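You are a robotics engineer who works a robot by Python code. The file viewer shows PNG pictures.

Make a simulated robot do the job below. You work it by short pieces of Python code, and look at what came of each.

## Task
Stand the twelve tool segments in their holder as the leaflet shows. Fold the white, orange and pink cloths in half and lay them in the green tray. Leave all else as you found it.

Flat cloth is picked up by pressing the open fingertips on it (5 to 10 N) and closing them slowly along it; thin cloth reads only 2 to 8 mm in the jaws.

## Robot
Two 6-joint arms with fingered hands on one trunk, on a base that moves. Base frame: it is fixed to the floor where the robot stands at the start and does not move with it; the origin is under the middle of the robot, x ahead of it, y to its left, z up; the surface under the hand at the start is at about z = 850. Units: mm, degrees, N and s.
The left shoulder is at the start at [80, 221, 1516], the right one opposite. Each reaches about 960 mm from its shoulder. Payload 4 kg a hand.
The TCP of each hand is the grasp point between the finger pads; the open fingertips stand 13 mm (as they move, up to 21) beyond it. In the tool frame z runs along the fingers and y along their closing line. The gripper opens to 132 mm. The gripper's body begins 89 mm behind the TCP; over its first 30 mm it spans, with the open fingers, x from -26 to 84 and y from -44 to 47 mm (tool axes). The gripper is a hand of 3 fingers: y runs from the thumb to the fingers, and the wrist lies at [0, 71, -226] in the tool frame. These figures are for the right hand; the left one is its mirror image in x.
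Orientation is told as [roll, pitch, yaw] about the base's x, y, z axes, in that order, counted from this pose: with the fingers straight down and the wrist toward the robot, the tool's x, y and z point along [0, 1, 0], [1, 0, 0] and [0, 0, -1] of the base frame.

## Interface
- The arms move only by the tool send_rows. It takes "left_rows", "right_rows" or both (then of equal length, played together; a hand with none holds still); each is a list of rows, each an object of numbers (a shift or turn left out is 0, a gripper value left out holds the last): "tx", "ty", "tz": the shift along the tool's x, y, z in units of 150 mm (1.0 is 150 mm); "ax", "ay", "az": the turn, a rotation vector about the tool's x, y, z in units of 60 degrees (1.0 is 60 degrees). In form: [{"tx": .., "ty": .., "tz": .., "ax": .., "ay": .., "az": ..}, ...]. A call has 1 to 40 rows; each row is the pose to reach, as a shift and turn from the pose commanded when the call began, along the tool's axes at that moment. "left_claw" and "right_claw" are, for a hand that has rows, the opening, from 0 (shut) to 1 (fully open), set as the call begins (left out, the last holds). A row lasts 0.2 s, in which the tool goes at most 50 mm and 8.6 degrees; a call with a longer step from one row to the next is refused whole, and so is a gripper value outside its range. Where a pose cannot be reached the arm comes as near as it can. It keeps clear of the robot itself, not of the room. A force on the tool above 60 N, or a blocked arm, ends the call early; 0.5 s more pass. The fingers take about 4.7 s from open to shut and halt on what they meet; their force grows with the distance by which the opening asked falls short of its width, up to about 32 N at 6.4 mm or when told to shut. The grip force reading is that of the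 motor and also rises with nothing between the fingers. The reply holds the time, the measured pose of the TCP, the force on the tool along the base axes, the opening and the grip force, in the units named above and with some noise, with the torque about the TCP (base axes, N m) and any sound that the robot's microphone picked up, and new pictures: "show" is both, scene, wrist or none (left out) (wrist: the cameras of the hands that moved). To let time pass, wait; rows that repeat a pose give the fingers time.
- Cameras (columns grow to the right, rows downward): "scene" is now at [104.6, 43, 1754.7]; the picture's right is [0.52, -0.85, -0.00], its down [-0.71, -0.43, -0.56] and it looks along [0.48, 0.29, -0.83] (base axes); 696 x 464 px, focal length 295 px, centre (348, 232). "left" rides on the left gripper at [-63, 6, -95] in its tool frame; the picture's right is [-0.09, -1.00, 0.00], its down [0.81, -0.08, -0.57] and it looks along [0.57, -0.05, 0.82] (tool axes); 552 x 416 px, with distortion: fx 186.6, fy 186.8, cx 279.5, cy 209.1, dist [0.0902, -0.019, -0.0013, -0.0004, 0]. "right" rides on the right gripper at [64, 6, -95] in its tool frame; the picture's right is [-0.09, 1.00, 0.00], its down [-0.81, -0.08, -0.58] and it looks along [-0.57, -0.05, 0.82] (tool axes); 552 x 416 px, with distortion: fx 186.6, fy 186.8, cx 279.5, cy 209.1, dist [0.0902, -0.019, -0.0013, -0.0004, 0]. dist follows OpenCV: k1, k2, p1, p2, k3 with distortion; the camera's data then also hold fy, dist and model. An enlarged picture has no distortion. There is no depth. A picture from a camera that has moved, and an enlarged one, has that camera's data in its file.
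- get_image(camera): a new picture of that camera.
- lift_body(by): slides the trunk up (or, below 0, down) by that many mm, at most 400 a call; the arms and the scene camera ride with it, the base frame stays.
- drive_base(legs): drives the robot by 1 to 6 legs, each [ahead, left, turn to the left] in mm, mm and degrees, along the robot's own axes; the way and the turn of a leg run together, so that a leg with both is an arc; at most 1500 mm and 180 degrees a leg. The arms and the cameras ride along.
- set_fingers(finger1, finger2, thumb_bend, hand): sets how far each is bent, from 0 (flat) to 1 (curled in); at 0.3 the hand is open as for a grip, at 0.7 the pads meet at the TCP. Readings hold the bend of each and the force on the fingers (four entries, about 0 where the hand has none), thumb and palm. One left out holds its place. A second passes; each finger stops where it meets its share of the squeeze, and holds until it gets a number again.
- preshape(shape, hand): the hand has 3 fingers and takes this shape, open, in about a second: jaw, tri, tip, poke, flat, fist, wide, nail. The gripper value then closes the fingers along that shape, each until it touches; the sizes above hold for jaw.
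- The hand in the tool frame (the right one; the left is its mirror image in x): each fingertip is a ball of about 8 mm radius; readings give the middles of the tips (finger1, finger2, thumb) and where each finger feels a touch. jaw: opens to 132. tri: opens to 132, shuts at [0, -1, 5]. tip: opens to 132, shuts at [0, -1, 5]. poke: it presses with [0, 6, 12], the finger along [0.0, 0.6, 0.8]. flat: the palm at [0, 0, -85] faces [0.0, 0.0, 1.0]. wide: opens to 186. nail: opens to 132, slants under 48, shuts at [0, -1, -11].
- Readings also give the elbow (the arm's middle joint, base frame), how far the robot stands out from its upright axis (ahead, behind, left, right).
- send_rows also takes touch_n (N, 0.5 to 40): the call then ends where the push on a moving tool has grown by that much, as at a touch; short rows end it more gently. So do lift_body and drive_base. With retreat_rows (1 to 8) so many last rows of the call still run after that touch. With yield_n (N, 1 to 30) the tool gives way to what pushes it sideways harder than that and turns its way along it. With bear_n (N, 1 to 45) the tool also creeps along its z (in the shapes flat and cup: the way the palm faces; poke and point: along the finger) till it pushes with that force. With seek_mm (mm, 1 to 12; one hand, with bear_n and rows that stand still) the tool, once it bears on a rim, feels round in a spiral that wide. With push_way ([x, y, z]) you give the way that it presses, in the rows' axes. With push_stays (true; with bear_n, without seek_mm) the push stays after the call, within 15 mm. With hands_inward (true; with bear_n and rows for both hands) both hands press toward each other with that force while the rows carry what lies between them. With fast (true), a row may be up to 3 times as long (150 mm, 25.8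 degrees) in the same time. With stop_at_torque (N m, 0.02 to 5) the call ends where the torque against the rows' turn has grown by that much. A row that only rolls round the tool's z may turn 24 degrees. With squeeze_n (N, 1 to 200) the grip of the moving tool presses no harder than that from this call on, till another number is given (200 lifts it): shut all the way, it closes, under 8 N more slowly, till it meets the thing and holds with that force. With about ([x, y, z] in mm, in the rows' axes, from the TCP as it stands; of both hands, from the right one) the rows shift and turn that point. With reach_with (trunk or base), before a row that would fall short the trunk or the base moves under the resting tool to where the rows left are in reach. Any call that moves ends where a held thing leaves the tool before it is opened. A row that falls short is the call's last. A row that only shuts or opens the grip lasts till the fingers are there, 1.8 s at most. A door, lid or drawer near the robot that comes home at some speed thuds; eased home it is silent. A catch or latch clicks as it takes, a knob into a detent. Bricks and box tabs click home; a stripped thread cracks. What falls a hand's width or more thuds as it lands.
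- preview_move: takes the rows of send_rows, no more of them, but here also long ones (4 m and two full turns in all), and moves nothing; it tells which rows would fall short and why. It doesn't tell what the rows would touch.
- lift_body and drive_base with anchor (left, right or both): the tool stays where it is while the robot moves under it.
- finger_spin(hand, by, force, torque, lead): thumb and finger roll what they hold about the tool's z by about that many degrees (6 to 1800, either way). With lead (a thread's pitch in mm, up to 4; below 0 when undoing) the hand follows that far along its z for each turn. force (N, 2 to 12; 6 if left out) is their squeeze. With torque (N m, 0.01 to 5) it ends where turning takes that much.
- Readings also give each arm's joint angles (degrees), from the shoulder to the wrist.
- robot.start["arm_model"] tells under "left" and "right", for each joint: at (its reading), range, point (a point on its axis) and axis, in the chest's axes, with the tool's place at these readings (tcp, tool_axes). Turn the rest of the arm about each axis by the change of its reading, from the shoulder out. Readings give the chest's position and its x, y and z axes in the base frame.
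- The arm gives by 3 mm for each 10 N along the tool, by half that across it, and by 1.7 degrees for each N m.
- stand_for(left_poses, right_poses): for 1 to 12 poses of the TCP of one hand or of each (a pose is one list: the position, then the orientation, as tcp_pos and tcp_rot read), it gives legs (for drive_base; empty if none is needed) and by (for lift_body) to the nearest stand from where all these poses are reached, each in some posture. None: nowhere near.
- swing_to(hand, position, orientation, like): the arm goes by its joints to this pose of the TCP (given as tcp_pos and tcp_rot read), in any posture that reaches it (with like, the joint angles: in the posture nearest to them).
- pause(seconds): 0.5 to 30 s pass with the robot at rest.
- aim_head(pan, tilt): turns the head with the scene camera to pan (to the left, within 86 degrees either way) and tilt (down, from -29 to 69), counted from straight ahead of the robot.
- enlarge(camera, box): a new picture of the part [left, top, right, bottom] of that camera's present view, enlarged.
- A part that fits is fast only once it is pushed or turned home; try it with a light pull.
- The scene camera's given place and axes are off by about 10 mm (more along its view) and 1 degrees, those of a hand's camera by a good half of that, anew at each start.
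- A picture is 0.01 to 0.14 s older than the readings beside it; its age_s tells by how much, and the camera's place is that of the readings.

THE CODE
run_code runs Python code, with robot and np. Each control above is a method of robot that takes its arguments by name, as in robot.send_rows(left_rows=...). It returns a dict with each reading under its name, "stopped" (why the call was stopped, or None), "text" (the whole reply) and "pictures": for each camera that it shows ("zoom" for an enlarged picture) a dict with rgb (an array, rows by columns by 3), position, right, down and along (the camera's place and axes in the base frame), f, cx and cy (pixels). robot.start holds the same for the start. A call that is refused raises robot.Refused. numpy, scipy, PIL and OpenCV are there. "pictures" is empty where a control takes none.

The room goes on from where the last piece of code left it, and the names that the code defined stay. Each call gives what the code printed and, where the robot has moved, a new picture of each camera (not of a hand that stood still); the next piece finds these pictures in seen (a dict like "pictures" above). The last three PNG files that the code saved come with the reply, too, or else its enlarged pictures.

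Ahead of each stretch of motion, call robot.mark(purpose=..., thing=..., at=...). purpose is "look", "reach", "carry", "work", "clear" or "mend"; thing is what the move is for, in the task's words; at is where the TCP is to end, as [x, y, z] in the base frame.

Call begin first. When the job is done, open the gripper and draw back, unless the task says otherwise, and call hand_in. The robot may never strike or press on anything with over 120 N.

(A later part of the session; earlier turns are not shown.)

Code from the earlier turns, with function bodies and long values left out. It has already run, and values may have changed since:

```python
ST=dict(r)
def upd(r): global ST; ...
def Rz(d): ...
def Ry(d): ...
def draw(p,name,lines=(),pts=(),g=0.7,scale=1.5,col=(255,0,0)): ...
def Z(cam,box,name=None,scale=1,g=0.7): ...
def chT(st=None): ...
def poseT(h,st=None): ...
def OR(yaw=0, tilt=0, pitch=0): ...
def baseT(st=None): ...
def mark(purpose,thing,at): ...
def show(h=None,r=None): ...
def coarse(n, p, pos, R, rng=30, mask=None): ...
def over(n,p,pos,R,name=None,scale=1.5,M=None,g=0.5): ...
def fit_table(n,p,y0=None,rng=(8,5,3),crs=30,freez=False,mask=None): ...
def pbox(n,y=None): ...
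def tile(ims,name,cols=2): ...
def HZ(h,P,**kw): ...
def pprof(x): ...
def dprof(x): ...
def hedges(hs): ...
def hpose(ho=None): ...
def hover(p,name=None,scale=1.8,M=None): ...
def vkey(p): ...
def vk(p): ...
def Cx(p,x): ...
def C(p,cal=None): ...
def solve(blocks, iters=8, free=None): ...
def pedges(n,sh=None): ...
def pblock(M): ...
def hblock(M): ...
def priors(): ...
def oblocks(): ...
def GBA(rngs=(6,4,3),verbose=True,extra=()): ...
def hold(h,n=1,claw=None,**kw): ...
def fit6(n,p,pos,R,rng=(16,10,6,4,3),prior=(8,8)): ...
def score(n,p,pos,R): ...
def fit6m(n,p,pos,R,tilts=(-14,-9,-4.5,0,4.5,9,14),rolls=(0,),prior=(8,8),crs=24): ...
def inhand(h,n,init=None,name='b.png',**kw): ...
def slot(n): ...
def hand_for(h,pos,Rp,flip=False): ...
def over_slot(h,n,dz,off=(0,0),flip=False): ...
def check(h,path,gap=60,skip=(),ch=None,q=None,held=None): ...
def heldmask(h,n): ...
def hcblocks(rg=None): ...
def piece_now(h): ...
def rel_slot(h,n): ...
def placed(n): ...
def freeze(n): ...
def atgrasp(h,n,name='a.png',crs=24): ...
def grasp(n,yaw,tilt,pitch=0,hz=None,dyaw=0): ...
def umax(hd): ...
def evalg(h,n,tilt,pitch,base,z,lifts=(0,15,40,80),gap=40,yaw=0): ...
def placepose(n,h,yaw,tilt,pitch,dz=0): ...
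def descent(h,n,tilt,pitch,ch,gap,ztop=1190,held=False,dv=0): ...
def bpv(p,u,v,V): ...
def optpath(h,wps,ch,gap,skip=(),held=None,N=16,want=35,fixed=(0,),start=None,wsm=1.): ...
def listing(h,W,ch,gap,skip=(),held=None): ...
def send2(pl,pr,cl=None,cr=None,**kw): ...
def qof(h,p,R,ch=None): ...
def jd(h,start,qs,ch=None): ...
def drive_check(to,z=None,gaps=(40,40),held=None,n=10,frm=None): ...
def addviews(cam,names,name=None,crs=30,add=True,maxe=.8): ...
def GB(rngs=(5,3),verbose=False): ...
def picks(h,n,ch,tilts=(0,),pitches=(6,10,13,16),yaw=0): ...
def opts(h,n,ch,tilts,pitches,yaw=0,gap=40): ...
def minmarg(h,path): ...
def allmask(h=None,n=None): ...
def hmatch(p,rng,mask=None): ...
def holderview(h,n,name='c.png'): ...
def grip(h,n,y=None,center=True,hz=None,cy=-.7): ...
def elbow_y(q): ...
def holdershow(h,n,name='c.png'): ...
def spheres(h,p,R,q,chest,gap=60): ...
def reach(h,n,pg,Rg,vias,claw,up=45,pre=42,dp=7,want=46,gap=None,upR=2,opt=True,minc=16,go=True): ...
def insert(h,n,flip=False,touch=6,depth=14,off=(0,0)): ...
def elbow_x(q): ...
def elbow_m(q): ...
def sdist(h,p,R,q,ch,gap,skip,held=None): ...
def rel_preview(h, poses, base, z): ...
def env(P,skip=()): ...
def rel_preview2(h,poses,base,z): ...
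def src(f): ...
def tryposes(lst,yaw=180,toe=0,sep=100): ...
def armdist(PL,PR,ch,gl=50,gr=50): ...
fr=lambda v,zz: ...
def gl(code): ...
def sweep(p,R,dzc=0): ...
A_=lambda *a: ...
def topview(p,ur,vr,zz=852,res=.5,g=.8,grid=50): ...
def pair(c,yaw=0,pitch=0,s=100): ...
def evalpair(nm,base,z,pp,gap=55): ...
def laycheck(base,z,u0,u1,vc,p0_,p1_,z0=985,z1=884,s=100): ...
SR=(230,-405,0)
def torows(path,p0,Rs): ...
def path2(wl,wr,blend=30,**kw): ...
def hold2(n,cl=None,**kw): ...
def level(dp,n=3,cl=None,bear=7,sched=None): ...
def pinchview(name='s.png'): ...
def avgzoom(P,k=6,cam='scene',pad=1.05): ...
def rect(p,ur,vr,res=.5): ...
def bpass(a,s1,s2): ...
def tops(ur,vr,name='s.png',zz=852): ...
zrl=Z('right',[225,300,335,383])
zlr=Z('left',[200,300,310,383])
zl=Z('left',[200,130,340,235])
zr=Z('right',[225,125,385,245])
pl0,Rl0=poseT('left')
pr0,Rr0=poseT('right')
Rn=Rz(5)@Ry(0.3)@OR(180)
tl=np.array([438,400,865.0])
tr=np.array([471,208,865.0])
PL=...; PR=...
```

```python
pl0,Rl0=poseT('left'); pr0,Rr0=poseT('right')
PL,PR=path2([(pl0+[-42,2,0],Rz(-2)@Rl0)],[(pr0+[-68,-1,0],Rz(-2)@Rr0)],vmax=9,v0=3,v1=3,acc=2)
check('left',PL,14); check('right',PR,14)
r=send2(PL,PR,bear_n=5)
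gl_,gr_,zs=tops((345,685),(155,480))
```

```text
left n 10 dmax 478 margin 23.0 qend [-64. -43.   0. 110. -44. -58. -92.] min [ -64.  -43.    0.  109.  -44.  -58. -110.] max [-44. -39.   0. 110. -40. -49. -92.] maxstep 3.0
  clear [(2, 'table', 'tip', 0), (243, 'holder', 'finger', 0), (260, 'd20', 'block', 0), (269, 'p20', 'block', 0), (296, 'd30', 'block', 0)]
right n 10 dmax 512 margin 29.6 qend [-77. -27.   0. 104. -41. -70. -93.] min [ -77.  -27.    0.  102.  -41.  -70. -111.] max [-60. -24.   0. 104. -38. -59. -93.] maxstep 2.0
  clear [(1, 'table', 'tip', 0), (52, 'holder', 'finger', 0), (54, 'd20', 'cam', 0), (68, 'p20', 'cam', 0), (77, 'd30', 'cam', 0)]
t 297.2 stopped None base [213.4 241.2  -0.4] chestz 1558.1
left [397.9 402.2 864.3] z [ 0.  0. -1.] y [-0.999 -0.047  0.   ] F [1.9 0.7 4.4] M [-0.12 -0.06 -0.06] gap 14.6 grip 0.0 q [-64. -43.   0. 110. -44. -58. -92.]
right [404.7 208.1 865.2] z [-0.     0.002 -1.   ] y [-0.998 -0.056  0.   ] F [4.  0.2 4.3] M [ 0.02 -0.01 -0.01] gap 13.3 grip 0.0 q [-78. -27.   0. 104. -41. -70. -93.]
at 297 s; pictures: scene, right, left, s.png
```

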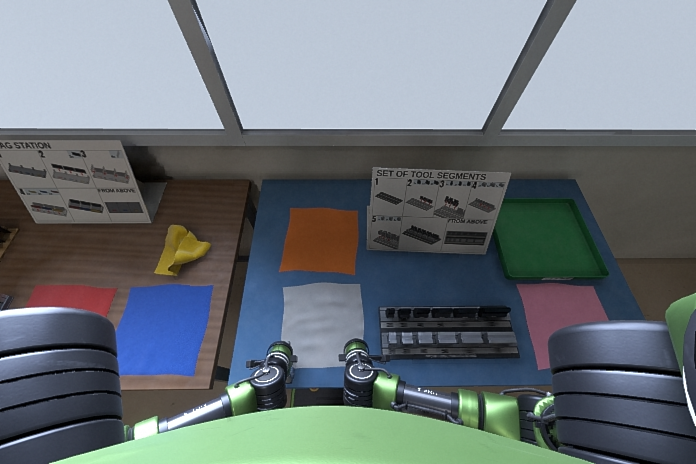

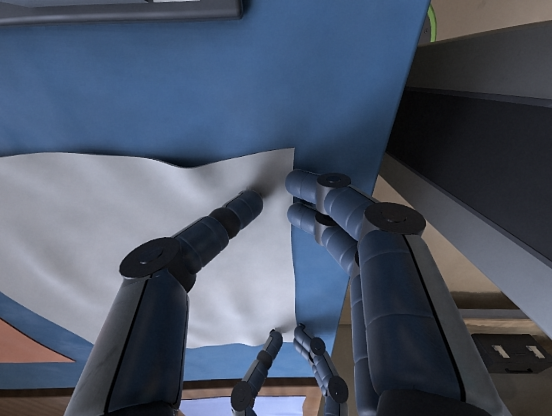

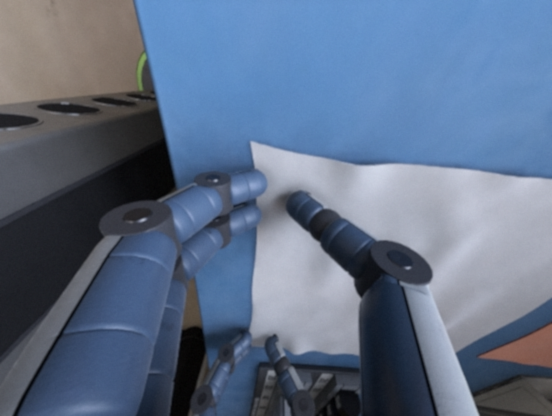

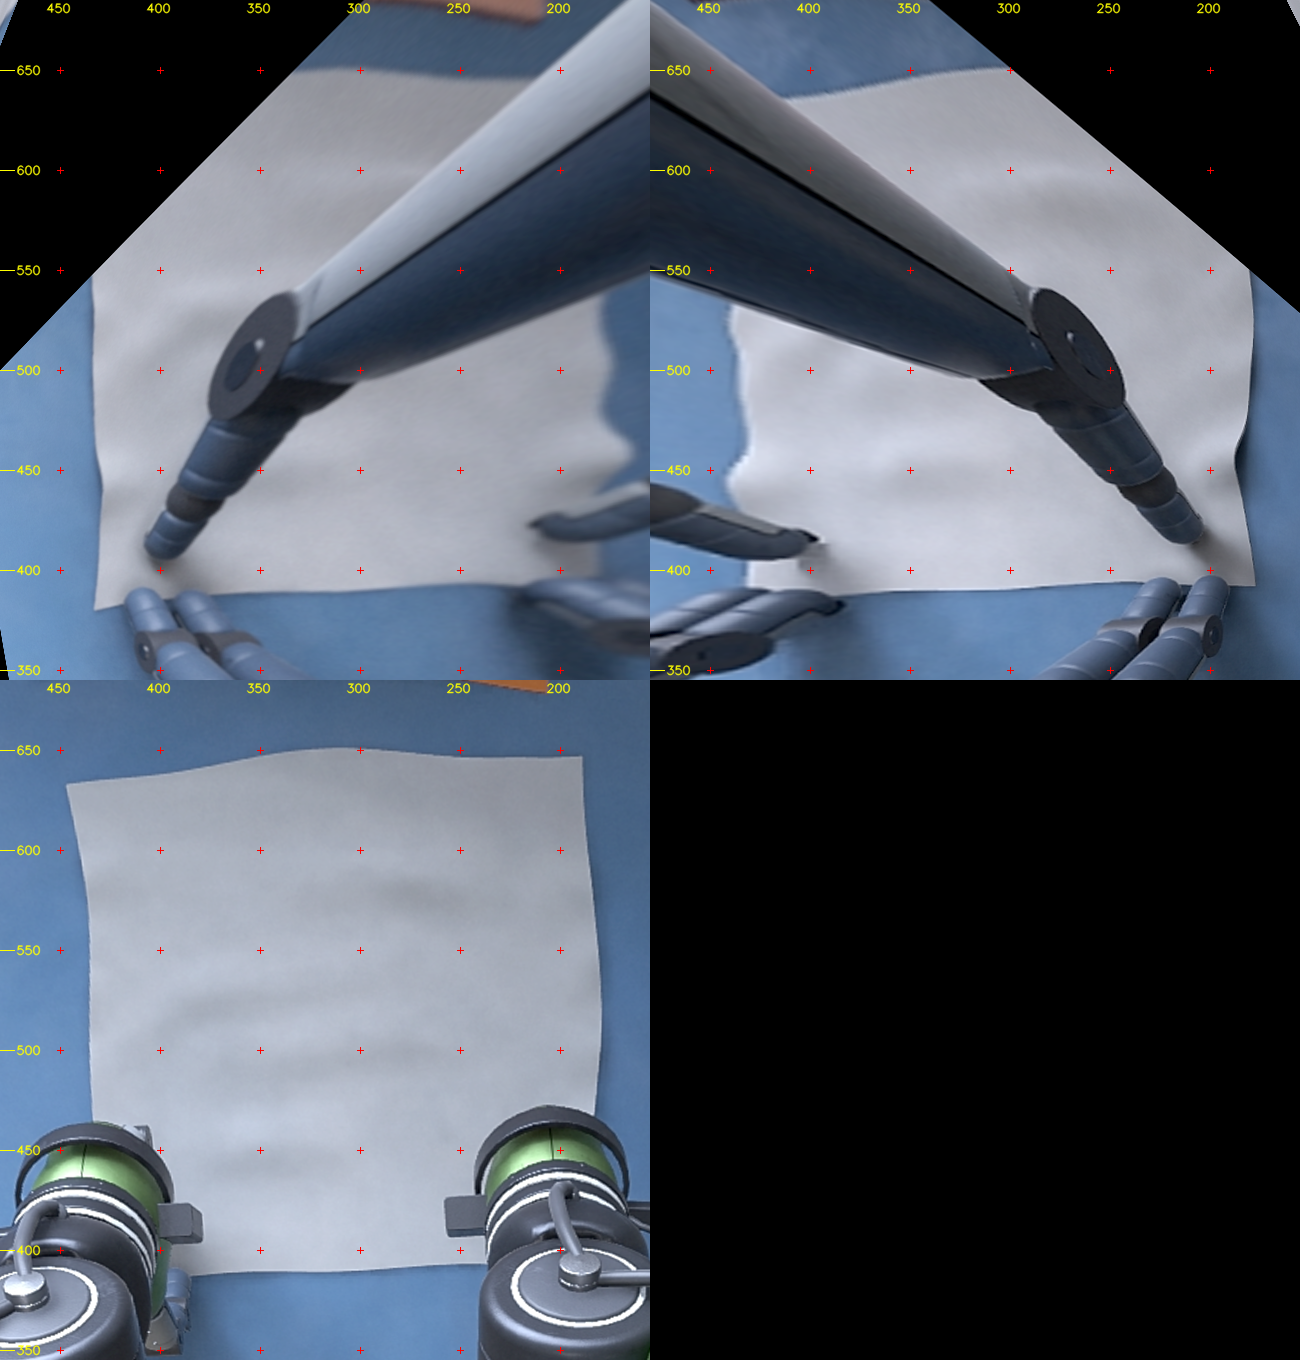

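```python
pl0,Rl0=poseT('left'); pr0,Rr0=poseT('right')
Rn=Rz(2.5)@Ry(0.4)@OR(180); tl=np.array([510.5,403,865.3]); tr=np.array([518.3,211,865.3])
PL,PR=path2([(pl0+[2,0,20],Rl0),(tl+[0,0,20],Rn),(tl+[0,0,3],Rn)],[(pr0+[2,0,20],Rr0),(tr+[0,0,20],Rn),(tr+[0,0,3],Rn)],blend=14,vmax=24,v0=6,v1=3,acc=6)
print(len(PL))
mark('reach','white cloth',tl); r=send2(PL+[(tl,Rn)],PR+[(tr,Rn)],cl=.42,cr=.42)
r=hold2(2,bear_n=7)
gl_,gr_,zs=tops((345,685),(155,480))
```

```text
9
t 299.7 stopped None base [213.4 241.2  -0.4] chestz 1558.2
left [509.1 403.1 864.9] z [-0.009 -0.    -1.   ] y [-0.999 -0.047  0.009] F [-1.6  1.6  1.5] M [-0.19 -0.17 -0.01] gap 56.1 grip 0.0 q [ -24.  -31.    0.  106.  -26.  -41. -139.]
right [517.5 209.4 865.1] z [-0.012 -0.    -1.   ] y [-0.999 -0.038  0.012] F [ 0.1 -1.   7.4] M [-0.08  0.08 -0.03] gap 55.1 grip 0.0 q [ -50.  -19.    0.   99.  -34.  -56. -119.]
t 300.7 stopped None base [213.4 241.2  -0.4] chestz 1558.1
left [509.6 403.1 865.2] z [-0.007 -0.    -1.   ] y [-0.999 -0.047  0.007] F [-1.8  2.3  7.6] M [-0.1  -0.16 -0.04] gap 55.1 grip 0.0 q [ -24.  -31.    0.  106.  -26.  -41. -139.]
right [517.  209.4 865.3] z [-0.01 -0.   -1.  ] y [-0.999 -0.038  0.01 ] F [-0.3 -1.6  7.3] M [-0.01 -0.04 -0.02] gap 55.1 grip 0.1 q [ -50.  -19.    0.   99.  -34.  -56. -119.]
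   left tips [[-11.8, 36.1, 5.3], [11.9, 35.8, 5.5], [-0.6, -37.3, 4.8]] ff [0.0, 0.1, 0.0, 0.0, 0.0, 0.0]
   right tips [[12.3, 35.4, 5.2], [-12.1, 36.6, 5.0], [-0.3, -37.0, 3.7]] ff [0.0, 0.0, 0.0, 0.1, 0.1, 0.1]
at 301 s; pictures: scene, right, left, s.png
```

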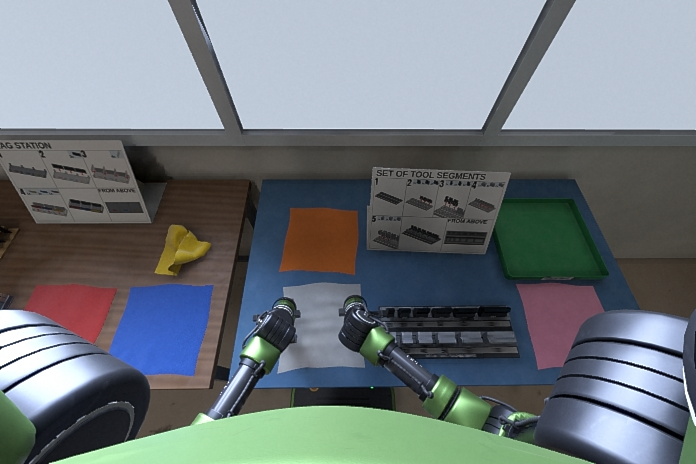

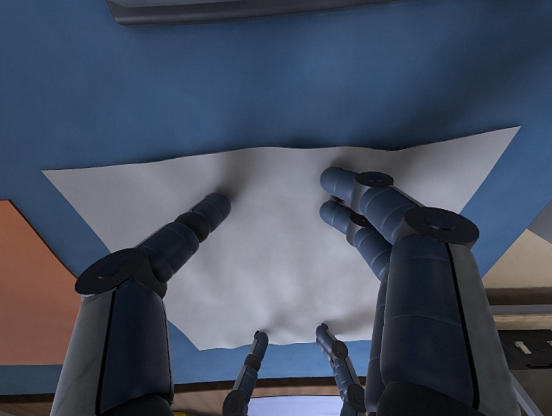

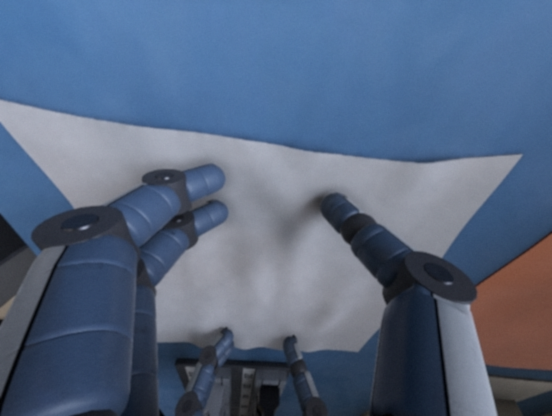

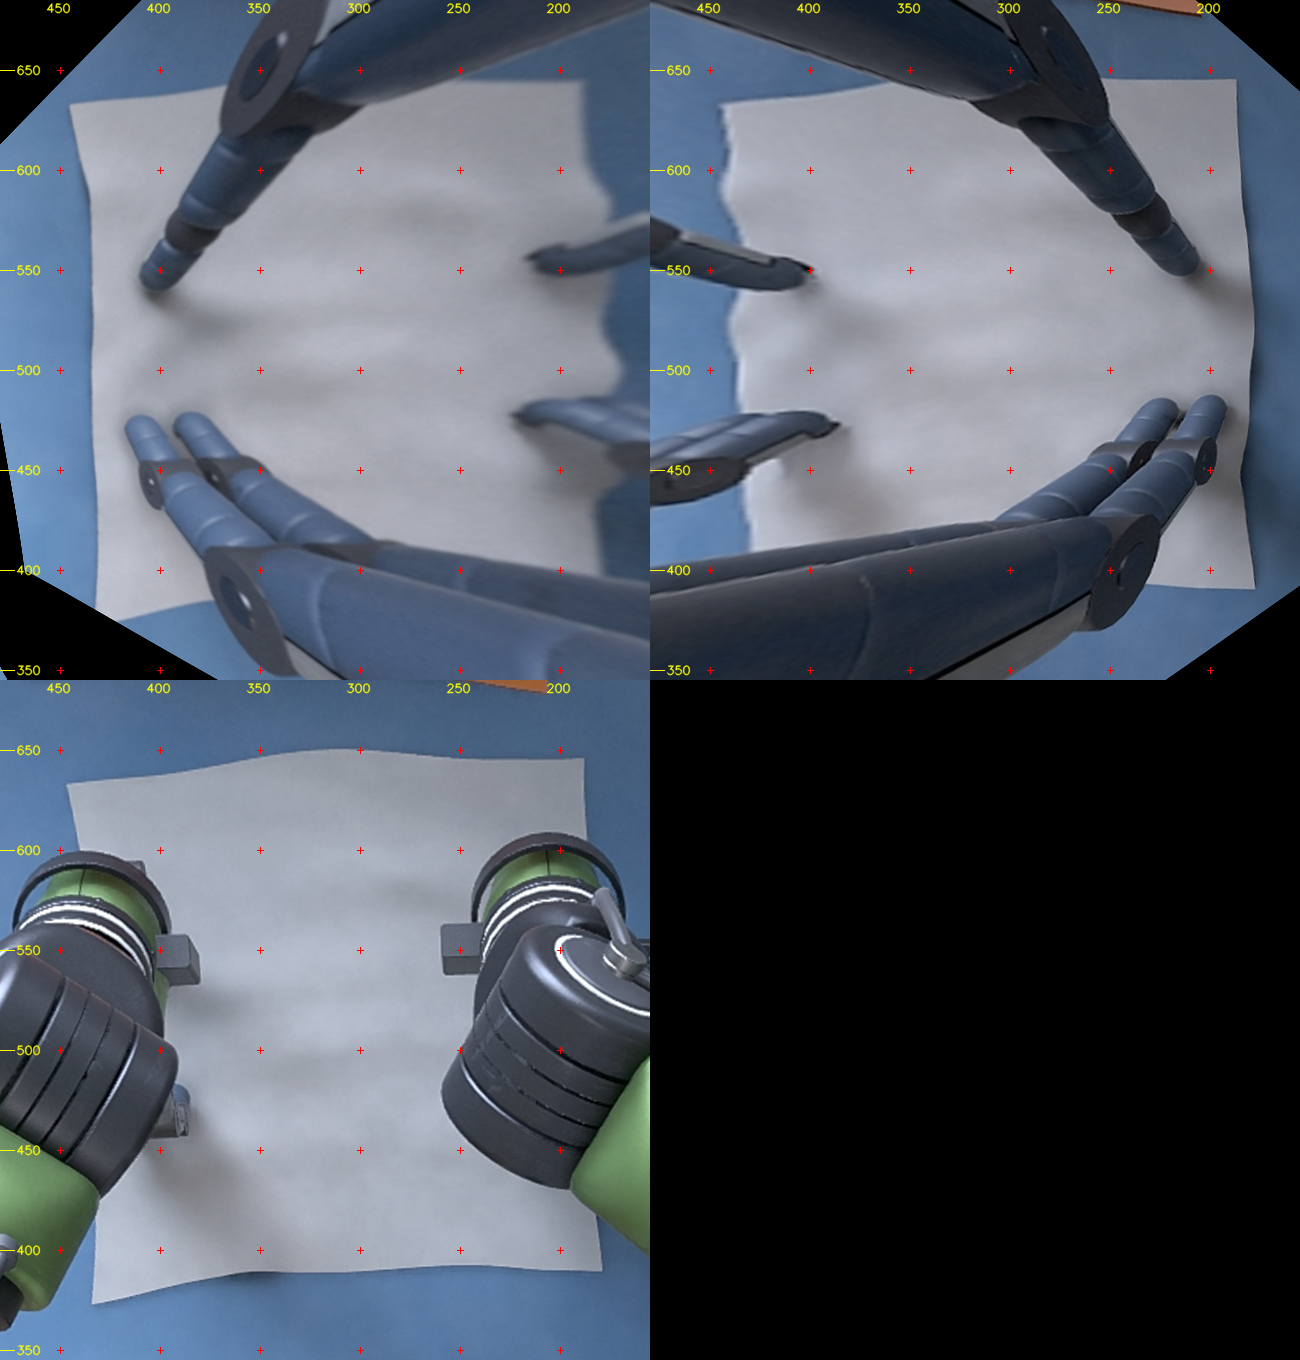

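```python
mark('work','white cloth',poseT('left')[0])
r=hold2(4,cl=0,bear_n=8)
_=pinchview()
```

```text
t 304.5 stopped None base [213.4 241.2  -0.4] chestz 1558.2
left [509.7 402.6 863.5] z [-0.005 -0.002 -1.   ] y [-0.999 -0.047  0.005] F [-1.3  1.6  7.7] M [-0.21 -0.22 -0.02] gap 10.2 grip 32.3 q [ -24.  -31.    0.  106.  -26.  -41. -139.]
right [516.7 211.1 862.6] z [-0.014  0.003 -1.   ] y [-0.999 -0.04   0.014] F [-1.9  0.9  8.5] M [0.07 0.1  0.01] gap 13.9 grip 32.1 q [ -50.  -19.    0.   98.  -34.  -55. -119.]
   left tips [[-11.7, 22.6, 3.2], [12.4, 20.5, 3.0], [-0.2, 8.1, -1.2]] ff [0.1, 0.1, 0.0, 0.0, 0.1, 0.0]
   right tips [[11.7, 4.3, 2.2], [-12.1, 3.2, 0.9], [-0.5, -8.7, -2.0]] ff [0.0, 0.1, 0.0, 0.1, 0.0, 0.0]
at 305 s; pictures: scene, right, left, s.png
```

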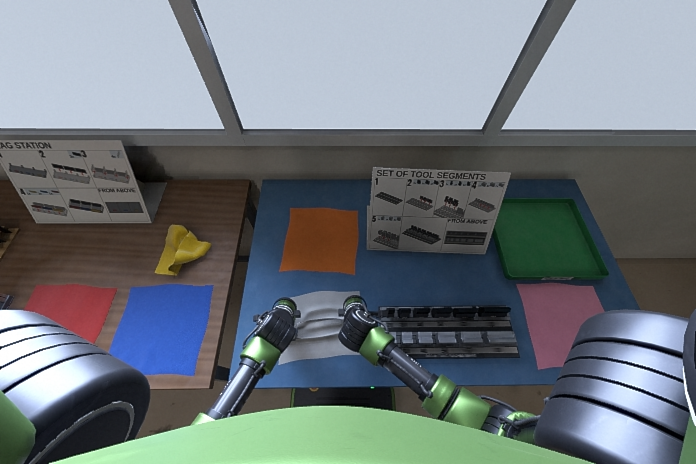

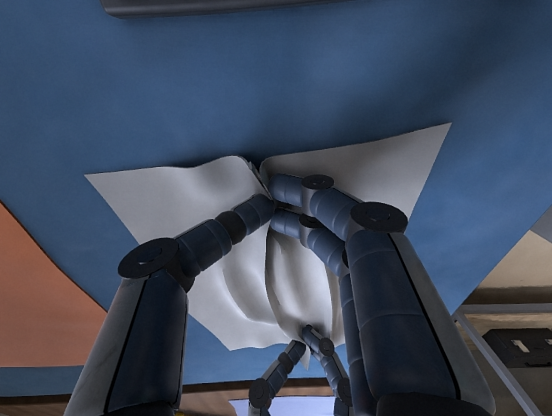

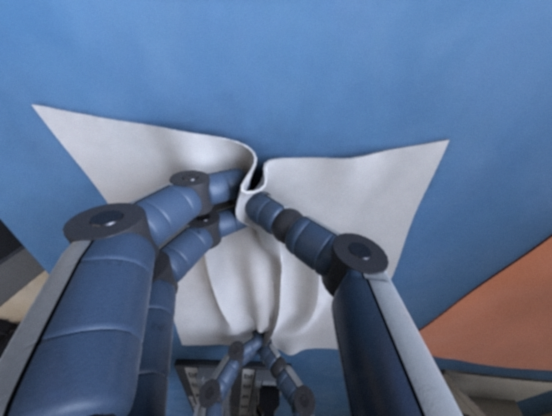

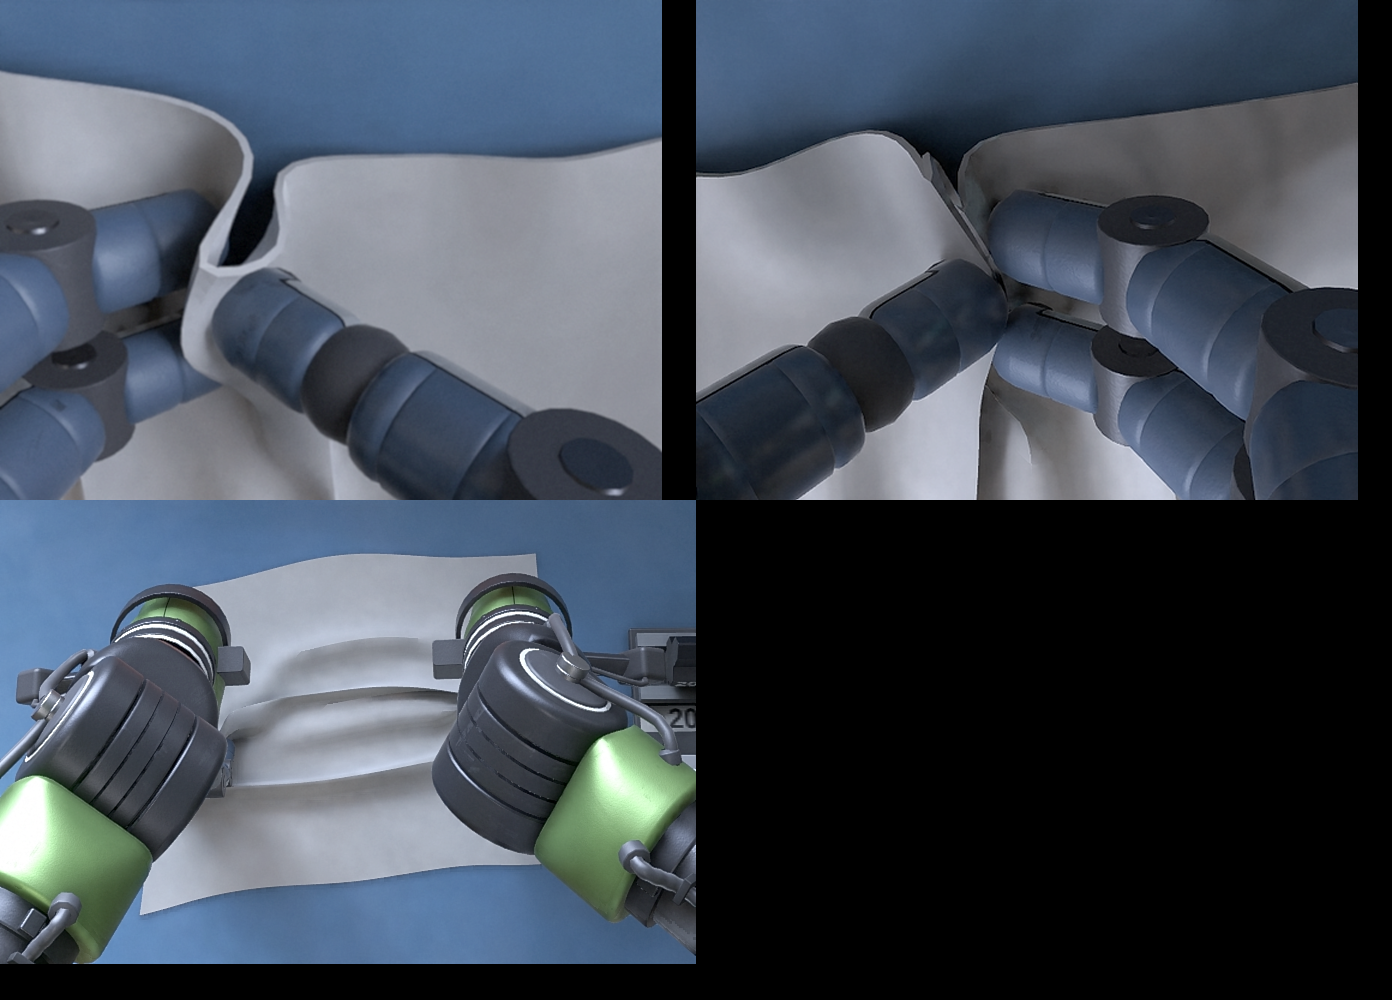

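```python
zrl=Z('right',[240,300,350,383]); zlr=Z('left',[205,300,315,383]); zr=Z('right',[225,140,325,215]); zr2=Z('right',[225,190,325,265])
tile([draw(C(x),None,g=.7,scale=1.25) for x in (zrl,zlr,zr,zr2)],'a.png')
gl_,gr_,zs=tops((345,685),(155,480),'b.png')
```

```text
at 305 s; pictures: a.png, b.png
```

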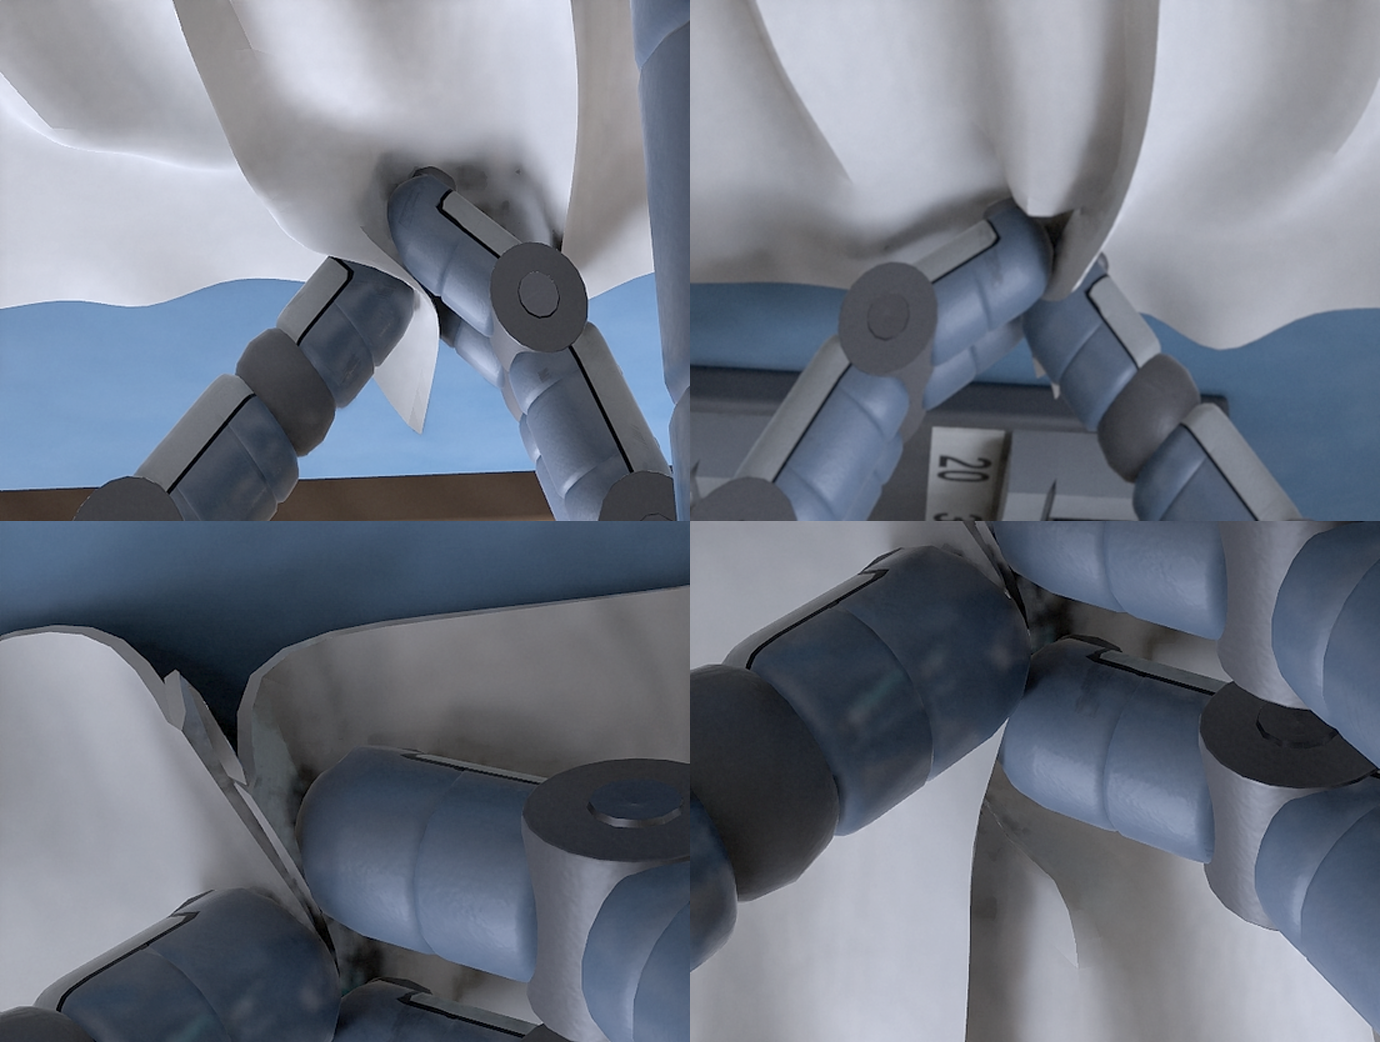

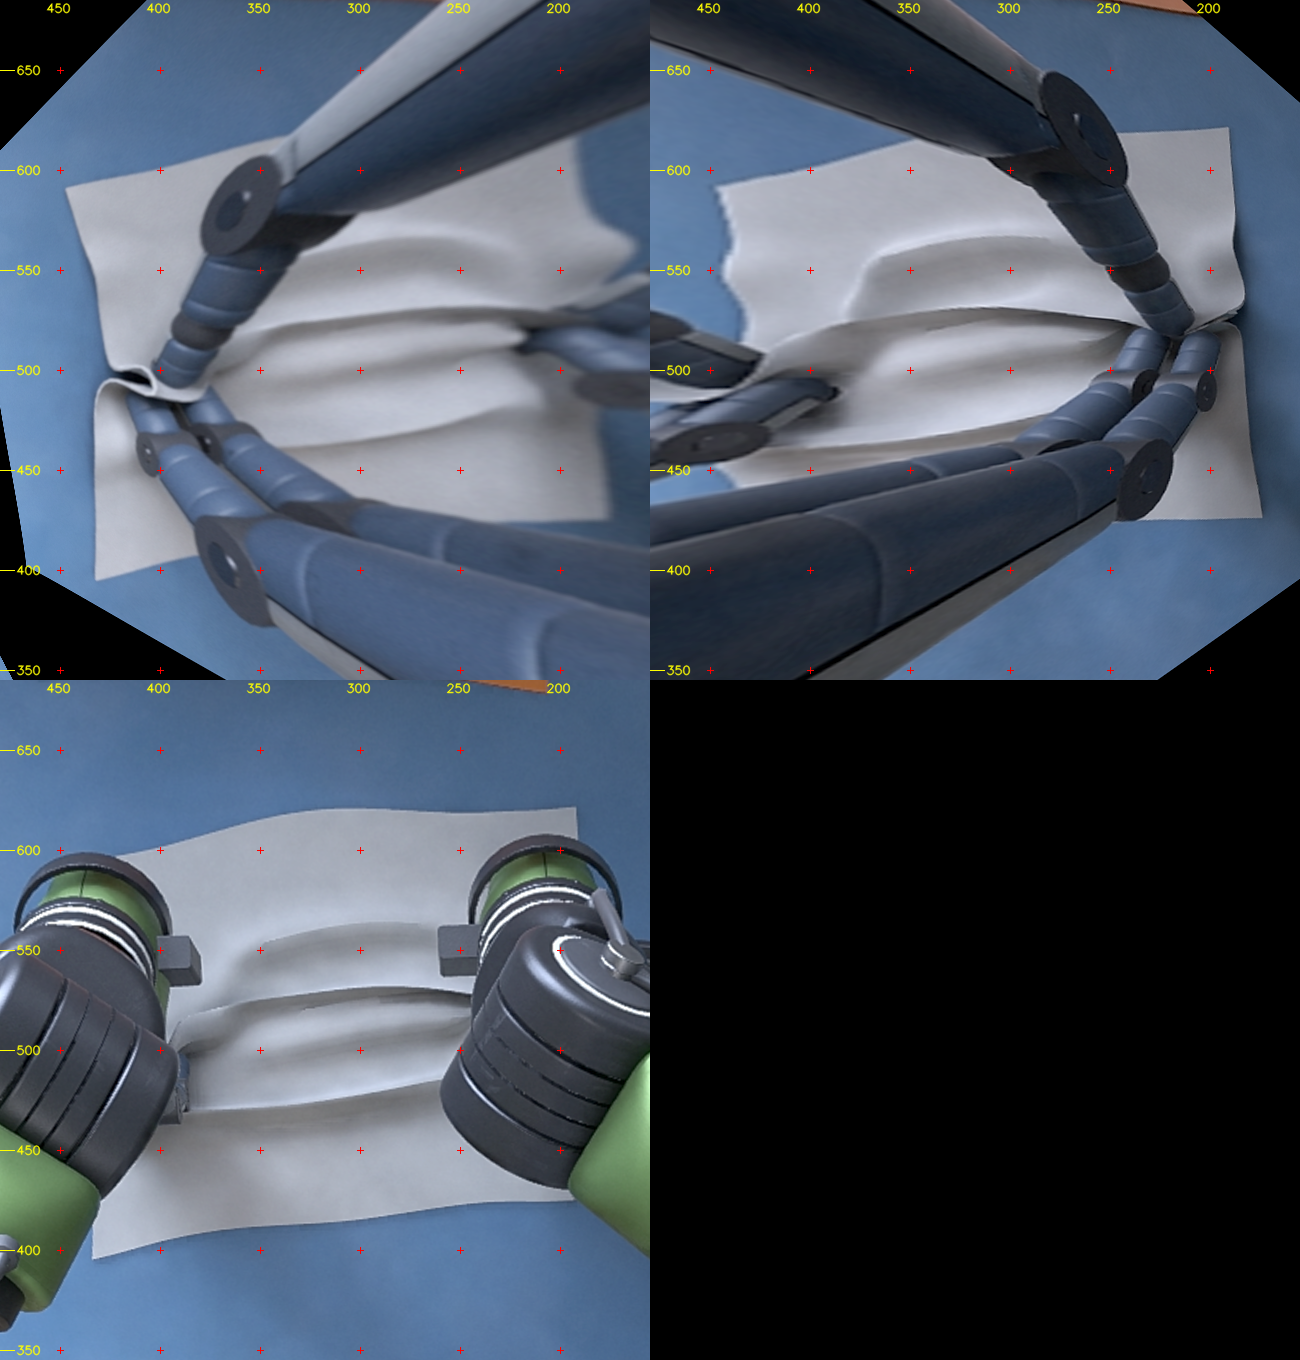

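```python
pl0,Rl0=poseT('left'); pr0,Rr0=poseT('right')
def pinchpt(hh):
    T=np.array(ST[hh+'_fingertips']); return np.array([0,(T[:2,1].mean()+T[2,1])/2,T[:,2].mean()])
def pairp(c,yaw=0,pitch=0,s=97.5):
    return tuple((p-R@pinchpt(hh),R) for hh,(p,R) in zip(('left','right'),pair(c,yaw,pitch,s)))
tg=pairp((515,305,1005),0,8)
PL,PR=path2([(pl0+[4,0,45],Rl0),tg[0]],[(pr0+[0,0,45],Rr0),tg[1]],vmax=18,v0=4,v1=6,acc=2.5)
check('left',PL,12);check('right',PR,12)
r=send2(PL,PR)
zs=Z('scene',[240,255,400,362],'a.png',scale=2,g=.8)
```

```text
left n 12 dmax 490 margin 15.8 qend [ -25.  -37.    0.  131.  -24.  -51. -147.] min [ -25.  -37.    0.  107.  -25.  -51. -147.] max [ -23.  -31.    0.  131.  -23.  -42. -139.] maxstep 3.0
  clear [(5, 'table', 'tip', 0), (246, 'holder', 'finger', 0), (256, 'p20', 'block', 0), (264, 'd20', 'block', 0), (293, 'p30', 'block', 0), (313, 'd30', 'finger', 5)]
right n 12 dmax 523 margin 22.9 qend [ -58.  -25.    0.  124.  -41.  -73. -120.] min [ -58.  -25.    0.   99.  -41.  -73. -122.] max [ -50.  -19.    0.  124.  -33.  -56. -119.] maxstep 3.0
  clear [(4, 'table', 'tip', 0), (43, 'p20', 'cam', 0), (56, 'holder', 'finger', 0), (65, 'd20', 'cam', 0), (69, 'p30', 'cam', 0)]
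t 307.5 stopped None base [213.4 241.2  -0.4] chestz 1558.0
left [ 529.3  403.4 1005.1] z [ 0.136  0.    -0.991] y [-0.991 -0.    -0.136] F [-2.   0.3  0.4] M [-0.14 -0.25 -0.05] gap 9.9 grip 31.9 q [ -24.  -37.    0.  131.  -23.  -51. -148.]
right [ 513.6  207.  1002.2] z [ 0.134 -0.002 -0.991] y [-0.991  0.003 -0.134] F [ 0.7  1.1 -0.2] M [-0.05  0.1  -0.01] gap 10.9 grip 32.4 q [ -57.  -25.    0.  124.  -41.  -73. -120.]
at 307 s; pictures: scene, right, left, a.png
```

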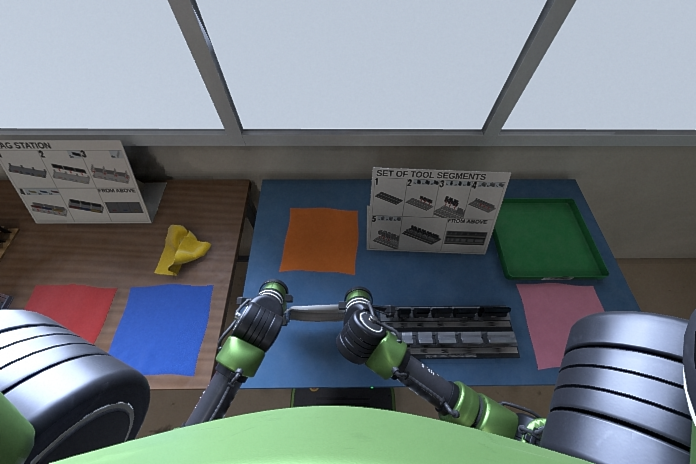

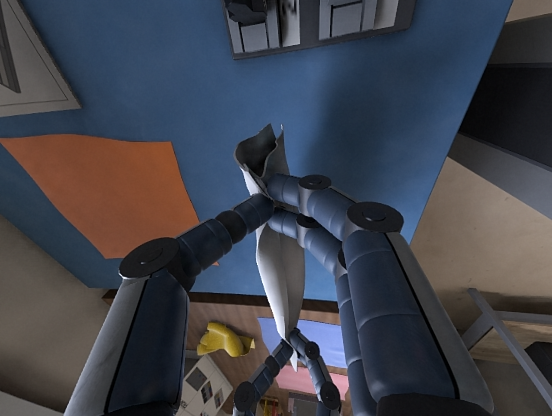

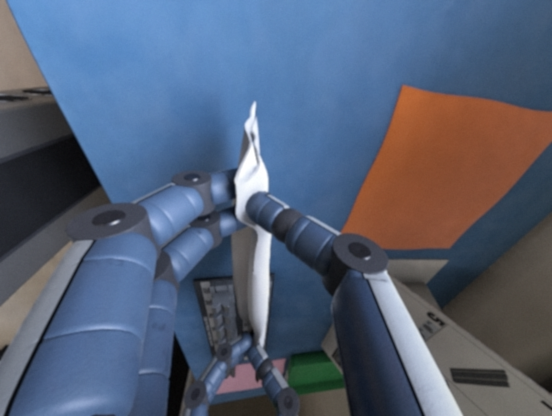

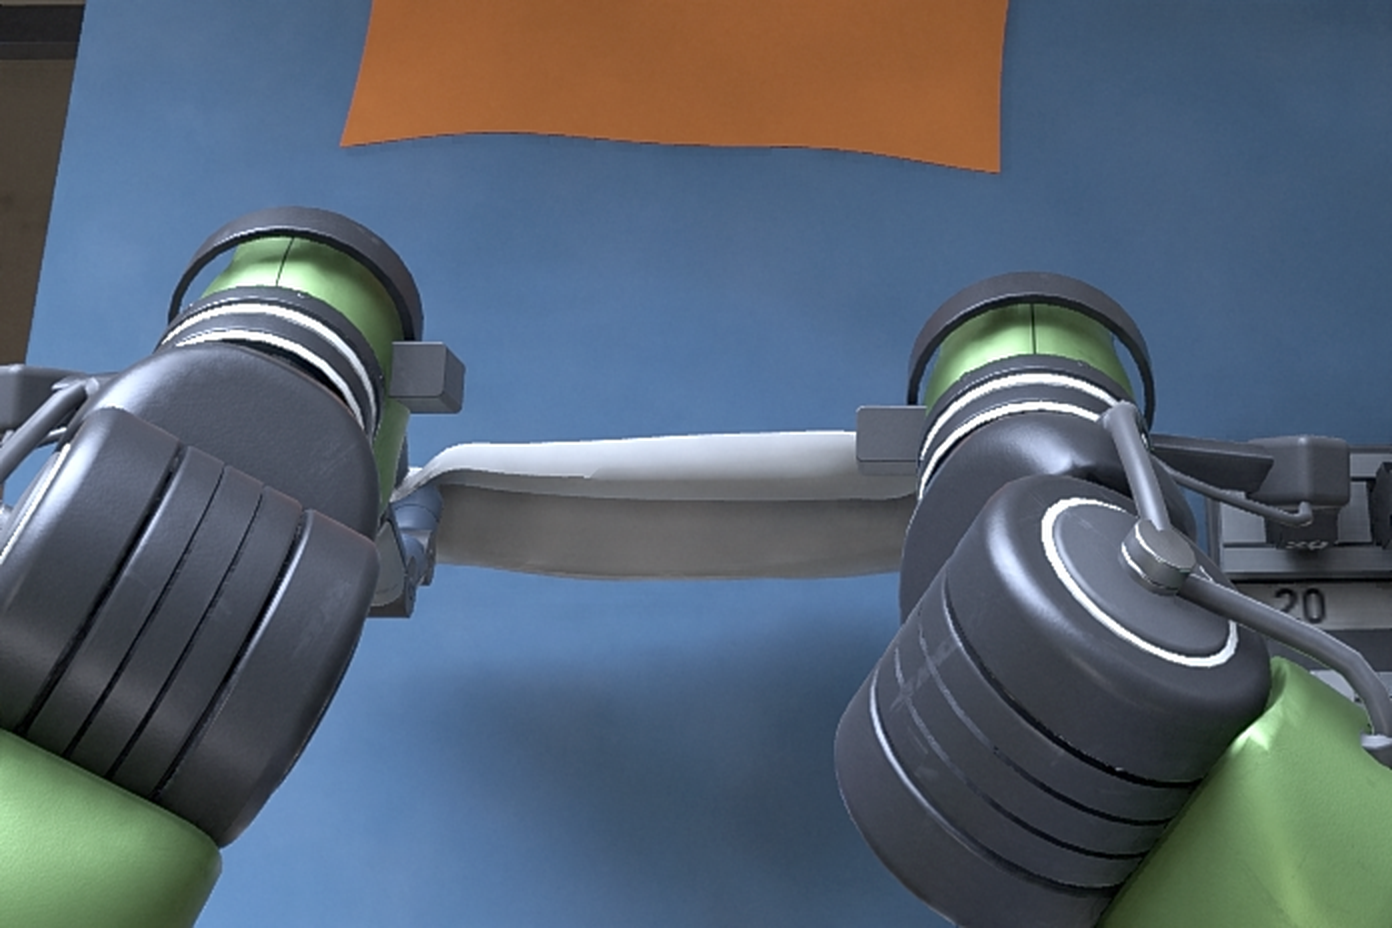

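```python
zrl=Z('right',[240,300,350,383]); zlr=Z('left',[195,290,305,373]); zr=Z('right',[200,110,360,230]); zl=Z('left',[170,95,350,230])
tile([draw(C(x),None,g=.7,scale=1.25) for x in (zrl,zlr,zr,zl)],'a.png')
chh=chT()
for c_,pt_ in (((560,235,1060),15),((600,200,1060),18),((620,170,1062),20)):
    evalpair(str(c_),baseT(),1558,pairp(c_,0,pt_),12)
```

```text
(560, 235, 1060) left [ -40.  -28.    0.  134.  -37.  -64. -136.] d 353 m 13 elb -34 313 [(244, 'p20', 'tip'), (256, 'holder', 'tip')]
(560, 235, 1060) right [ -41.  -31.    0.  135.  -37.  -62. -134.] d 348 m 12 elb -48 328 [(125, 'p20', 'tip'), (134, 'p30', 'tip')]
   arms [(96, 'block', 'block')]
(600, 200, 1060) left [ -42.  -20.    0.  128.  -40.  -64. -134.] d 385 m 19 elb 4 284 [(221, 'p20', 'tip'), (235, 'holder', 'tip')]
(600, 200, 1060) right [ -27.  -30.    0.  133.  -29.  -51. -146.] d 357 m 14 elb -66 292 [(128, 'p20', 'tip'), (129, 'p30', 'tip')]
   arms [(96, 'block', 'block')]
(620, 170, 1062) left [ -45.  -16.    0.  124.  -43.  -65. -132.] d 407 m 23 elb 29 266 [(206, 'p20', 'tip'), (222, 'holder', 'tip')]
(620, 170, 1062) right [ -17.  -30.    0.  132.  -20.  -45. -157.] d 360 m 15 elb -75 266 [(135, 'p30', 'tip'), (136, 'p20', 'tip')]
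   arms [(96, 'block', 'block')]
at 309 s; pictures: a.png
```

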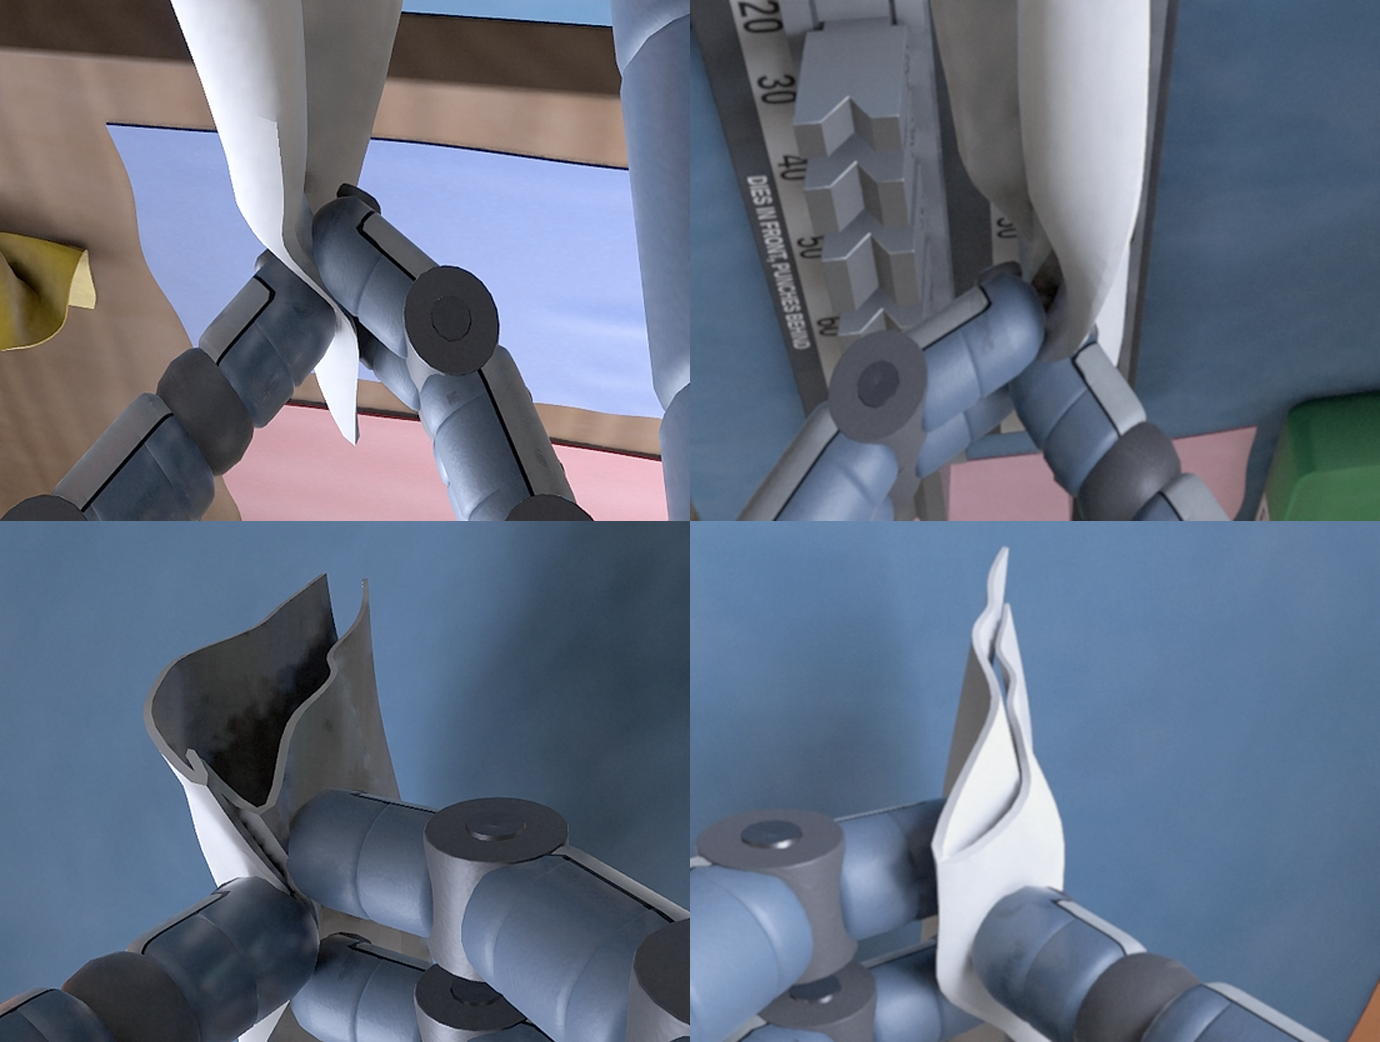

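```python
m_=pairp((545,285,1052),0,13); tg=pairp((625,168,1062),0,20)
PL,PR=path2([m_[0],tg[0]],[m_[1],tg[1]],vmax=26,v0=6,v1=6,acc=3)
check('left',PL,12);check('right',PR,12)
mark('carry','white cloth',(850,-380,885))
r=send2(PL,PR)
l,c=drive_check(SR,gaps=(12,12))
assert c>60 and min(ST['left_finger_gap'],ST['right_finger_gap'])>2
r=upd(robot.drive_base(legs=[l])); show()
```

```text
left n 13 dmax 412 margin 12.0 qend [ -45.  -14.    0.  123.  -43.  -65. -132.] min [ -45.  -37.    0.  123.  -43.  -65. -147.] max [ -25.  -14.    0.  135.  -24.  -51. -132.] maxstep 3.0
  clear [(145, 'table', 'tip', 0), (207, 'p20', 'tip', 12), (222, 'holder', 'tip', 12), (229, 'leaf', 'tip', 12), (234, 'p30', 'tip', 12), (261, 'd20', 'tip', 8)]
right n 13 dmax 402 margin 12.4 qend [ -15.  -29.    0.  132.  -18.  -45. -160.] min [ -57.  -30.    0.  125.  -41.  -73. -160.] max [ -15.  -25.    0.  133.  -18.  -45. -120.] maxstep 6.0
  clear [(113, 'p20', 'tip', 0), (126, 'd20', 'tip', 0), (128, 'p30', 'tip', 8), (136, 'holder', 'tip', 0), (141, 'p40', 'tip', 10), (142, 'table', 'tip', 0), (164, 'p50', 'tip', 12)]
t 312.4 stopped None base [213.4 241.2  -0.4] chestz 1558.0
left [ 638.4  264.9 1068.6] z [ 0.34   0.003 -0.94 ] y [-0.94   0.007 -0.34 ] F [-2.   1.1  0.7] M [-0.14 -0.17 -0.12] gap 9.5 grip 31.7 q [ -45.  -14.    0.  122.  -42.  -65. -133.]
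right [ 622.4   70.9 1061.9] z [ 0.345 -0.003 -0.938] y [-0.938 -0.007 -0.345] F [-0.6  0.8  0.2] M [-0.07 -0.05 -0.04] gap 10.5 grip 32.3 q [ -15.  -30.    0.  132.  -18.  -44. -160.]
drive [  19. -646.    0.] [(137, 'right', 'p30', 'tip', np.float64(0.0)), (138, 'right', 'p20', 'tip', np.float64(0.0)), (138, 'right', 'p40', 'tip', np.float64(0.1)), (138, 'right', 'p50', 'tip', np.float64(0.2)), (138, 'right', 'p60', 'tip', np.float64(0.3))]
t 316.4 stopped None base [ 235.6 -396.1    0.1] chestz 1558.0
left [ 656.7 -376.8 1068.6] z [ 0.34   0.004 -0.94 ] y [-0.94  -0.002 -0.34 ] F [-1.8  1.   0.8] M [-0.1  -0.17 -0.11] gap 9.5 grip 32.4 q [ -45.  -14.    0.  122.  -42.  -65. -133.]
right [ 642.  -570.6 1062.6] z [ 0.345 -0.002 -0.938] y [-0.938 -0.015 -0.345] F [0.9 0.7 0.6] M [-0.04  0.18 -0.04] gap 10.5 grip 32.5 q [ -15.  -30.    0.  132.  -18.  -45. -160.]
at 316 s; pictures: scene, right, left
```

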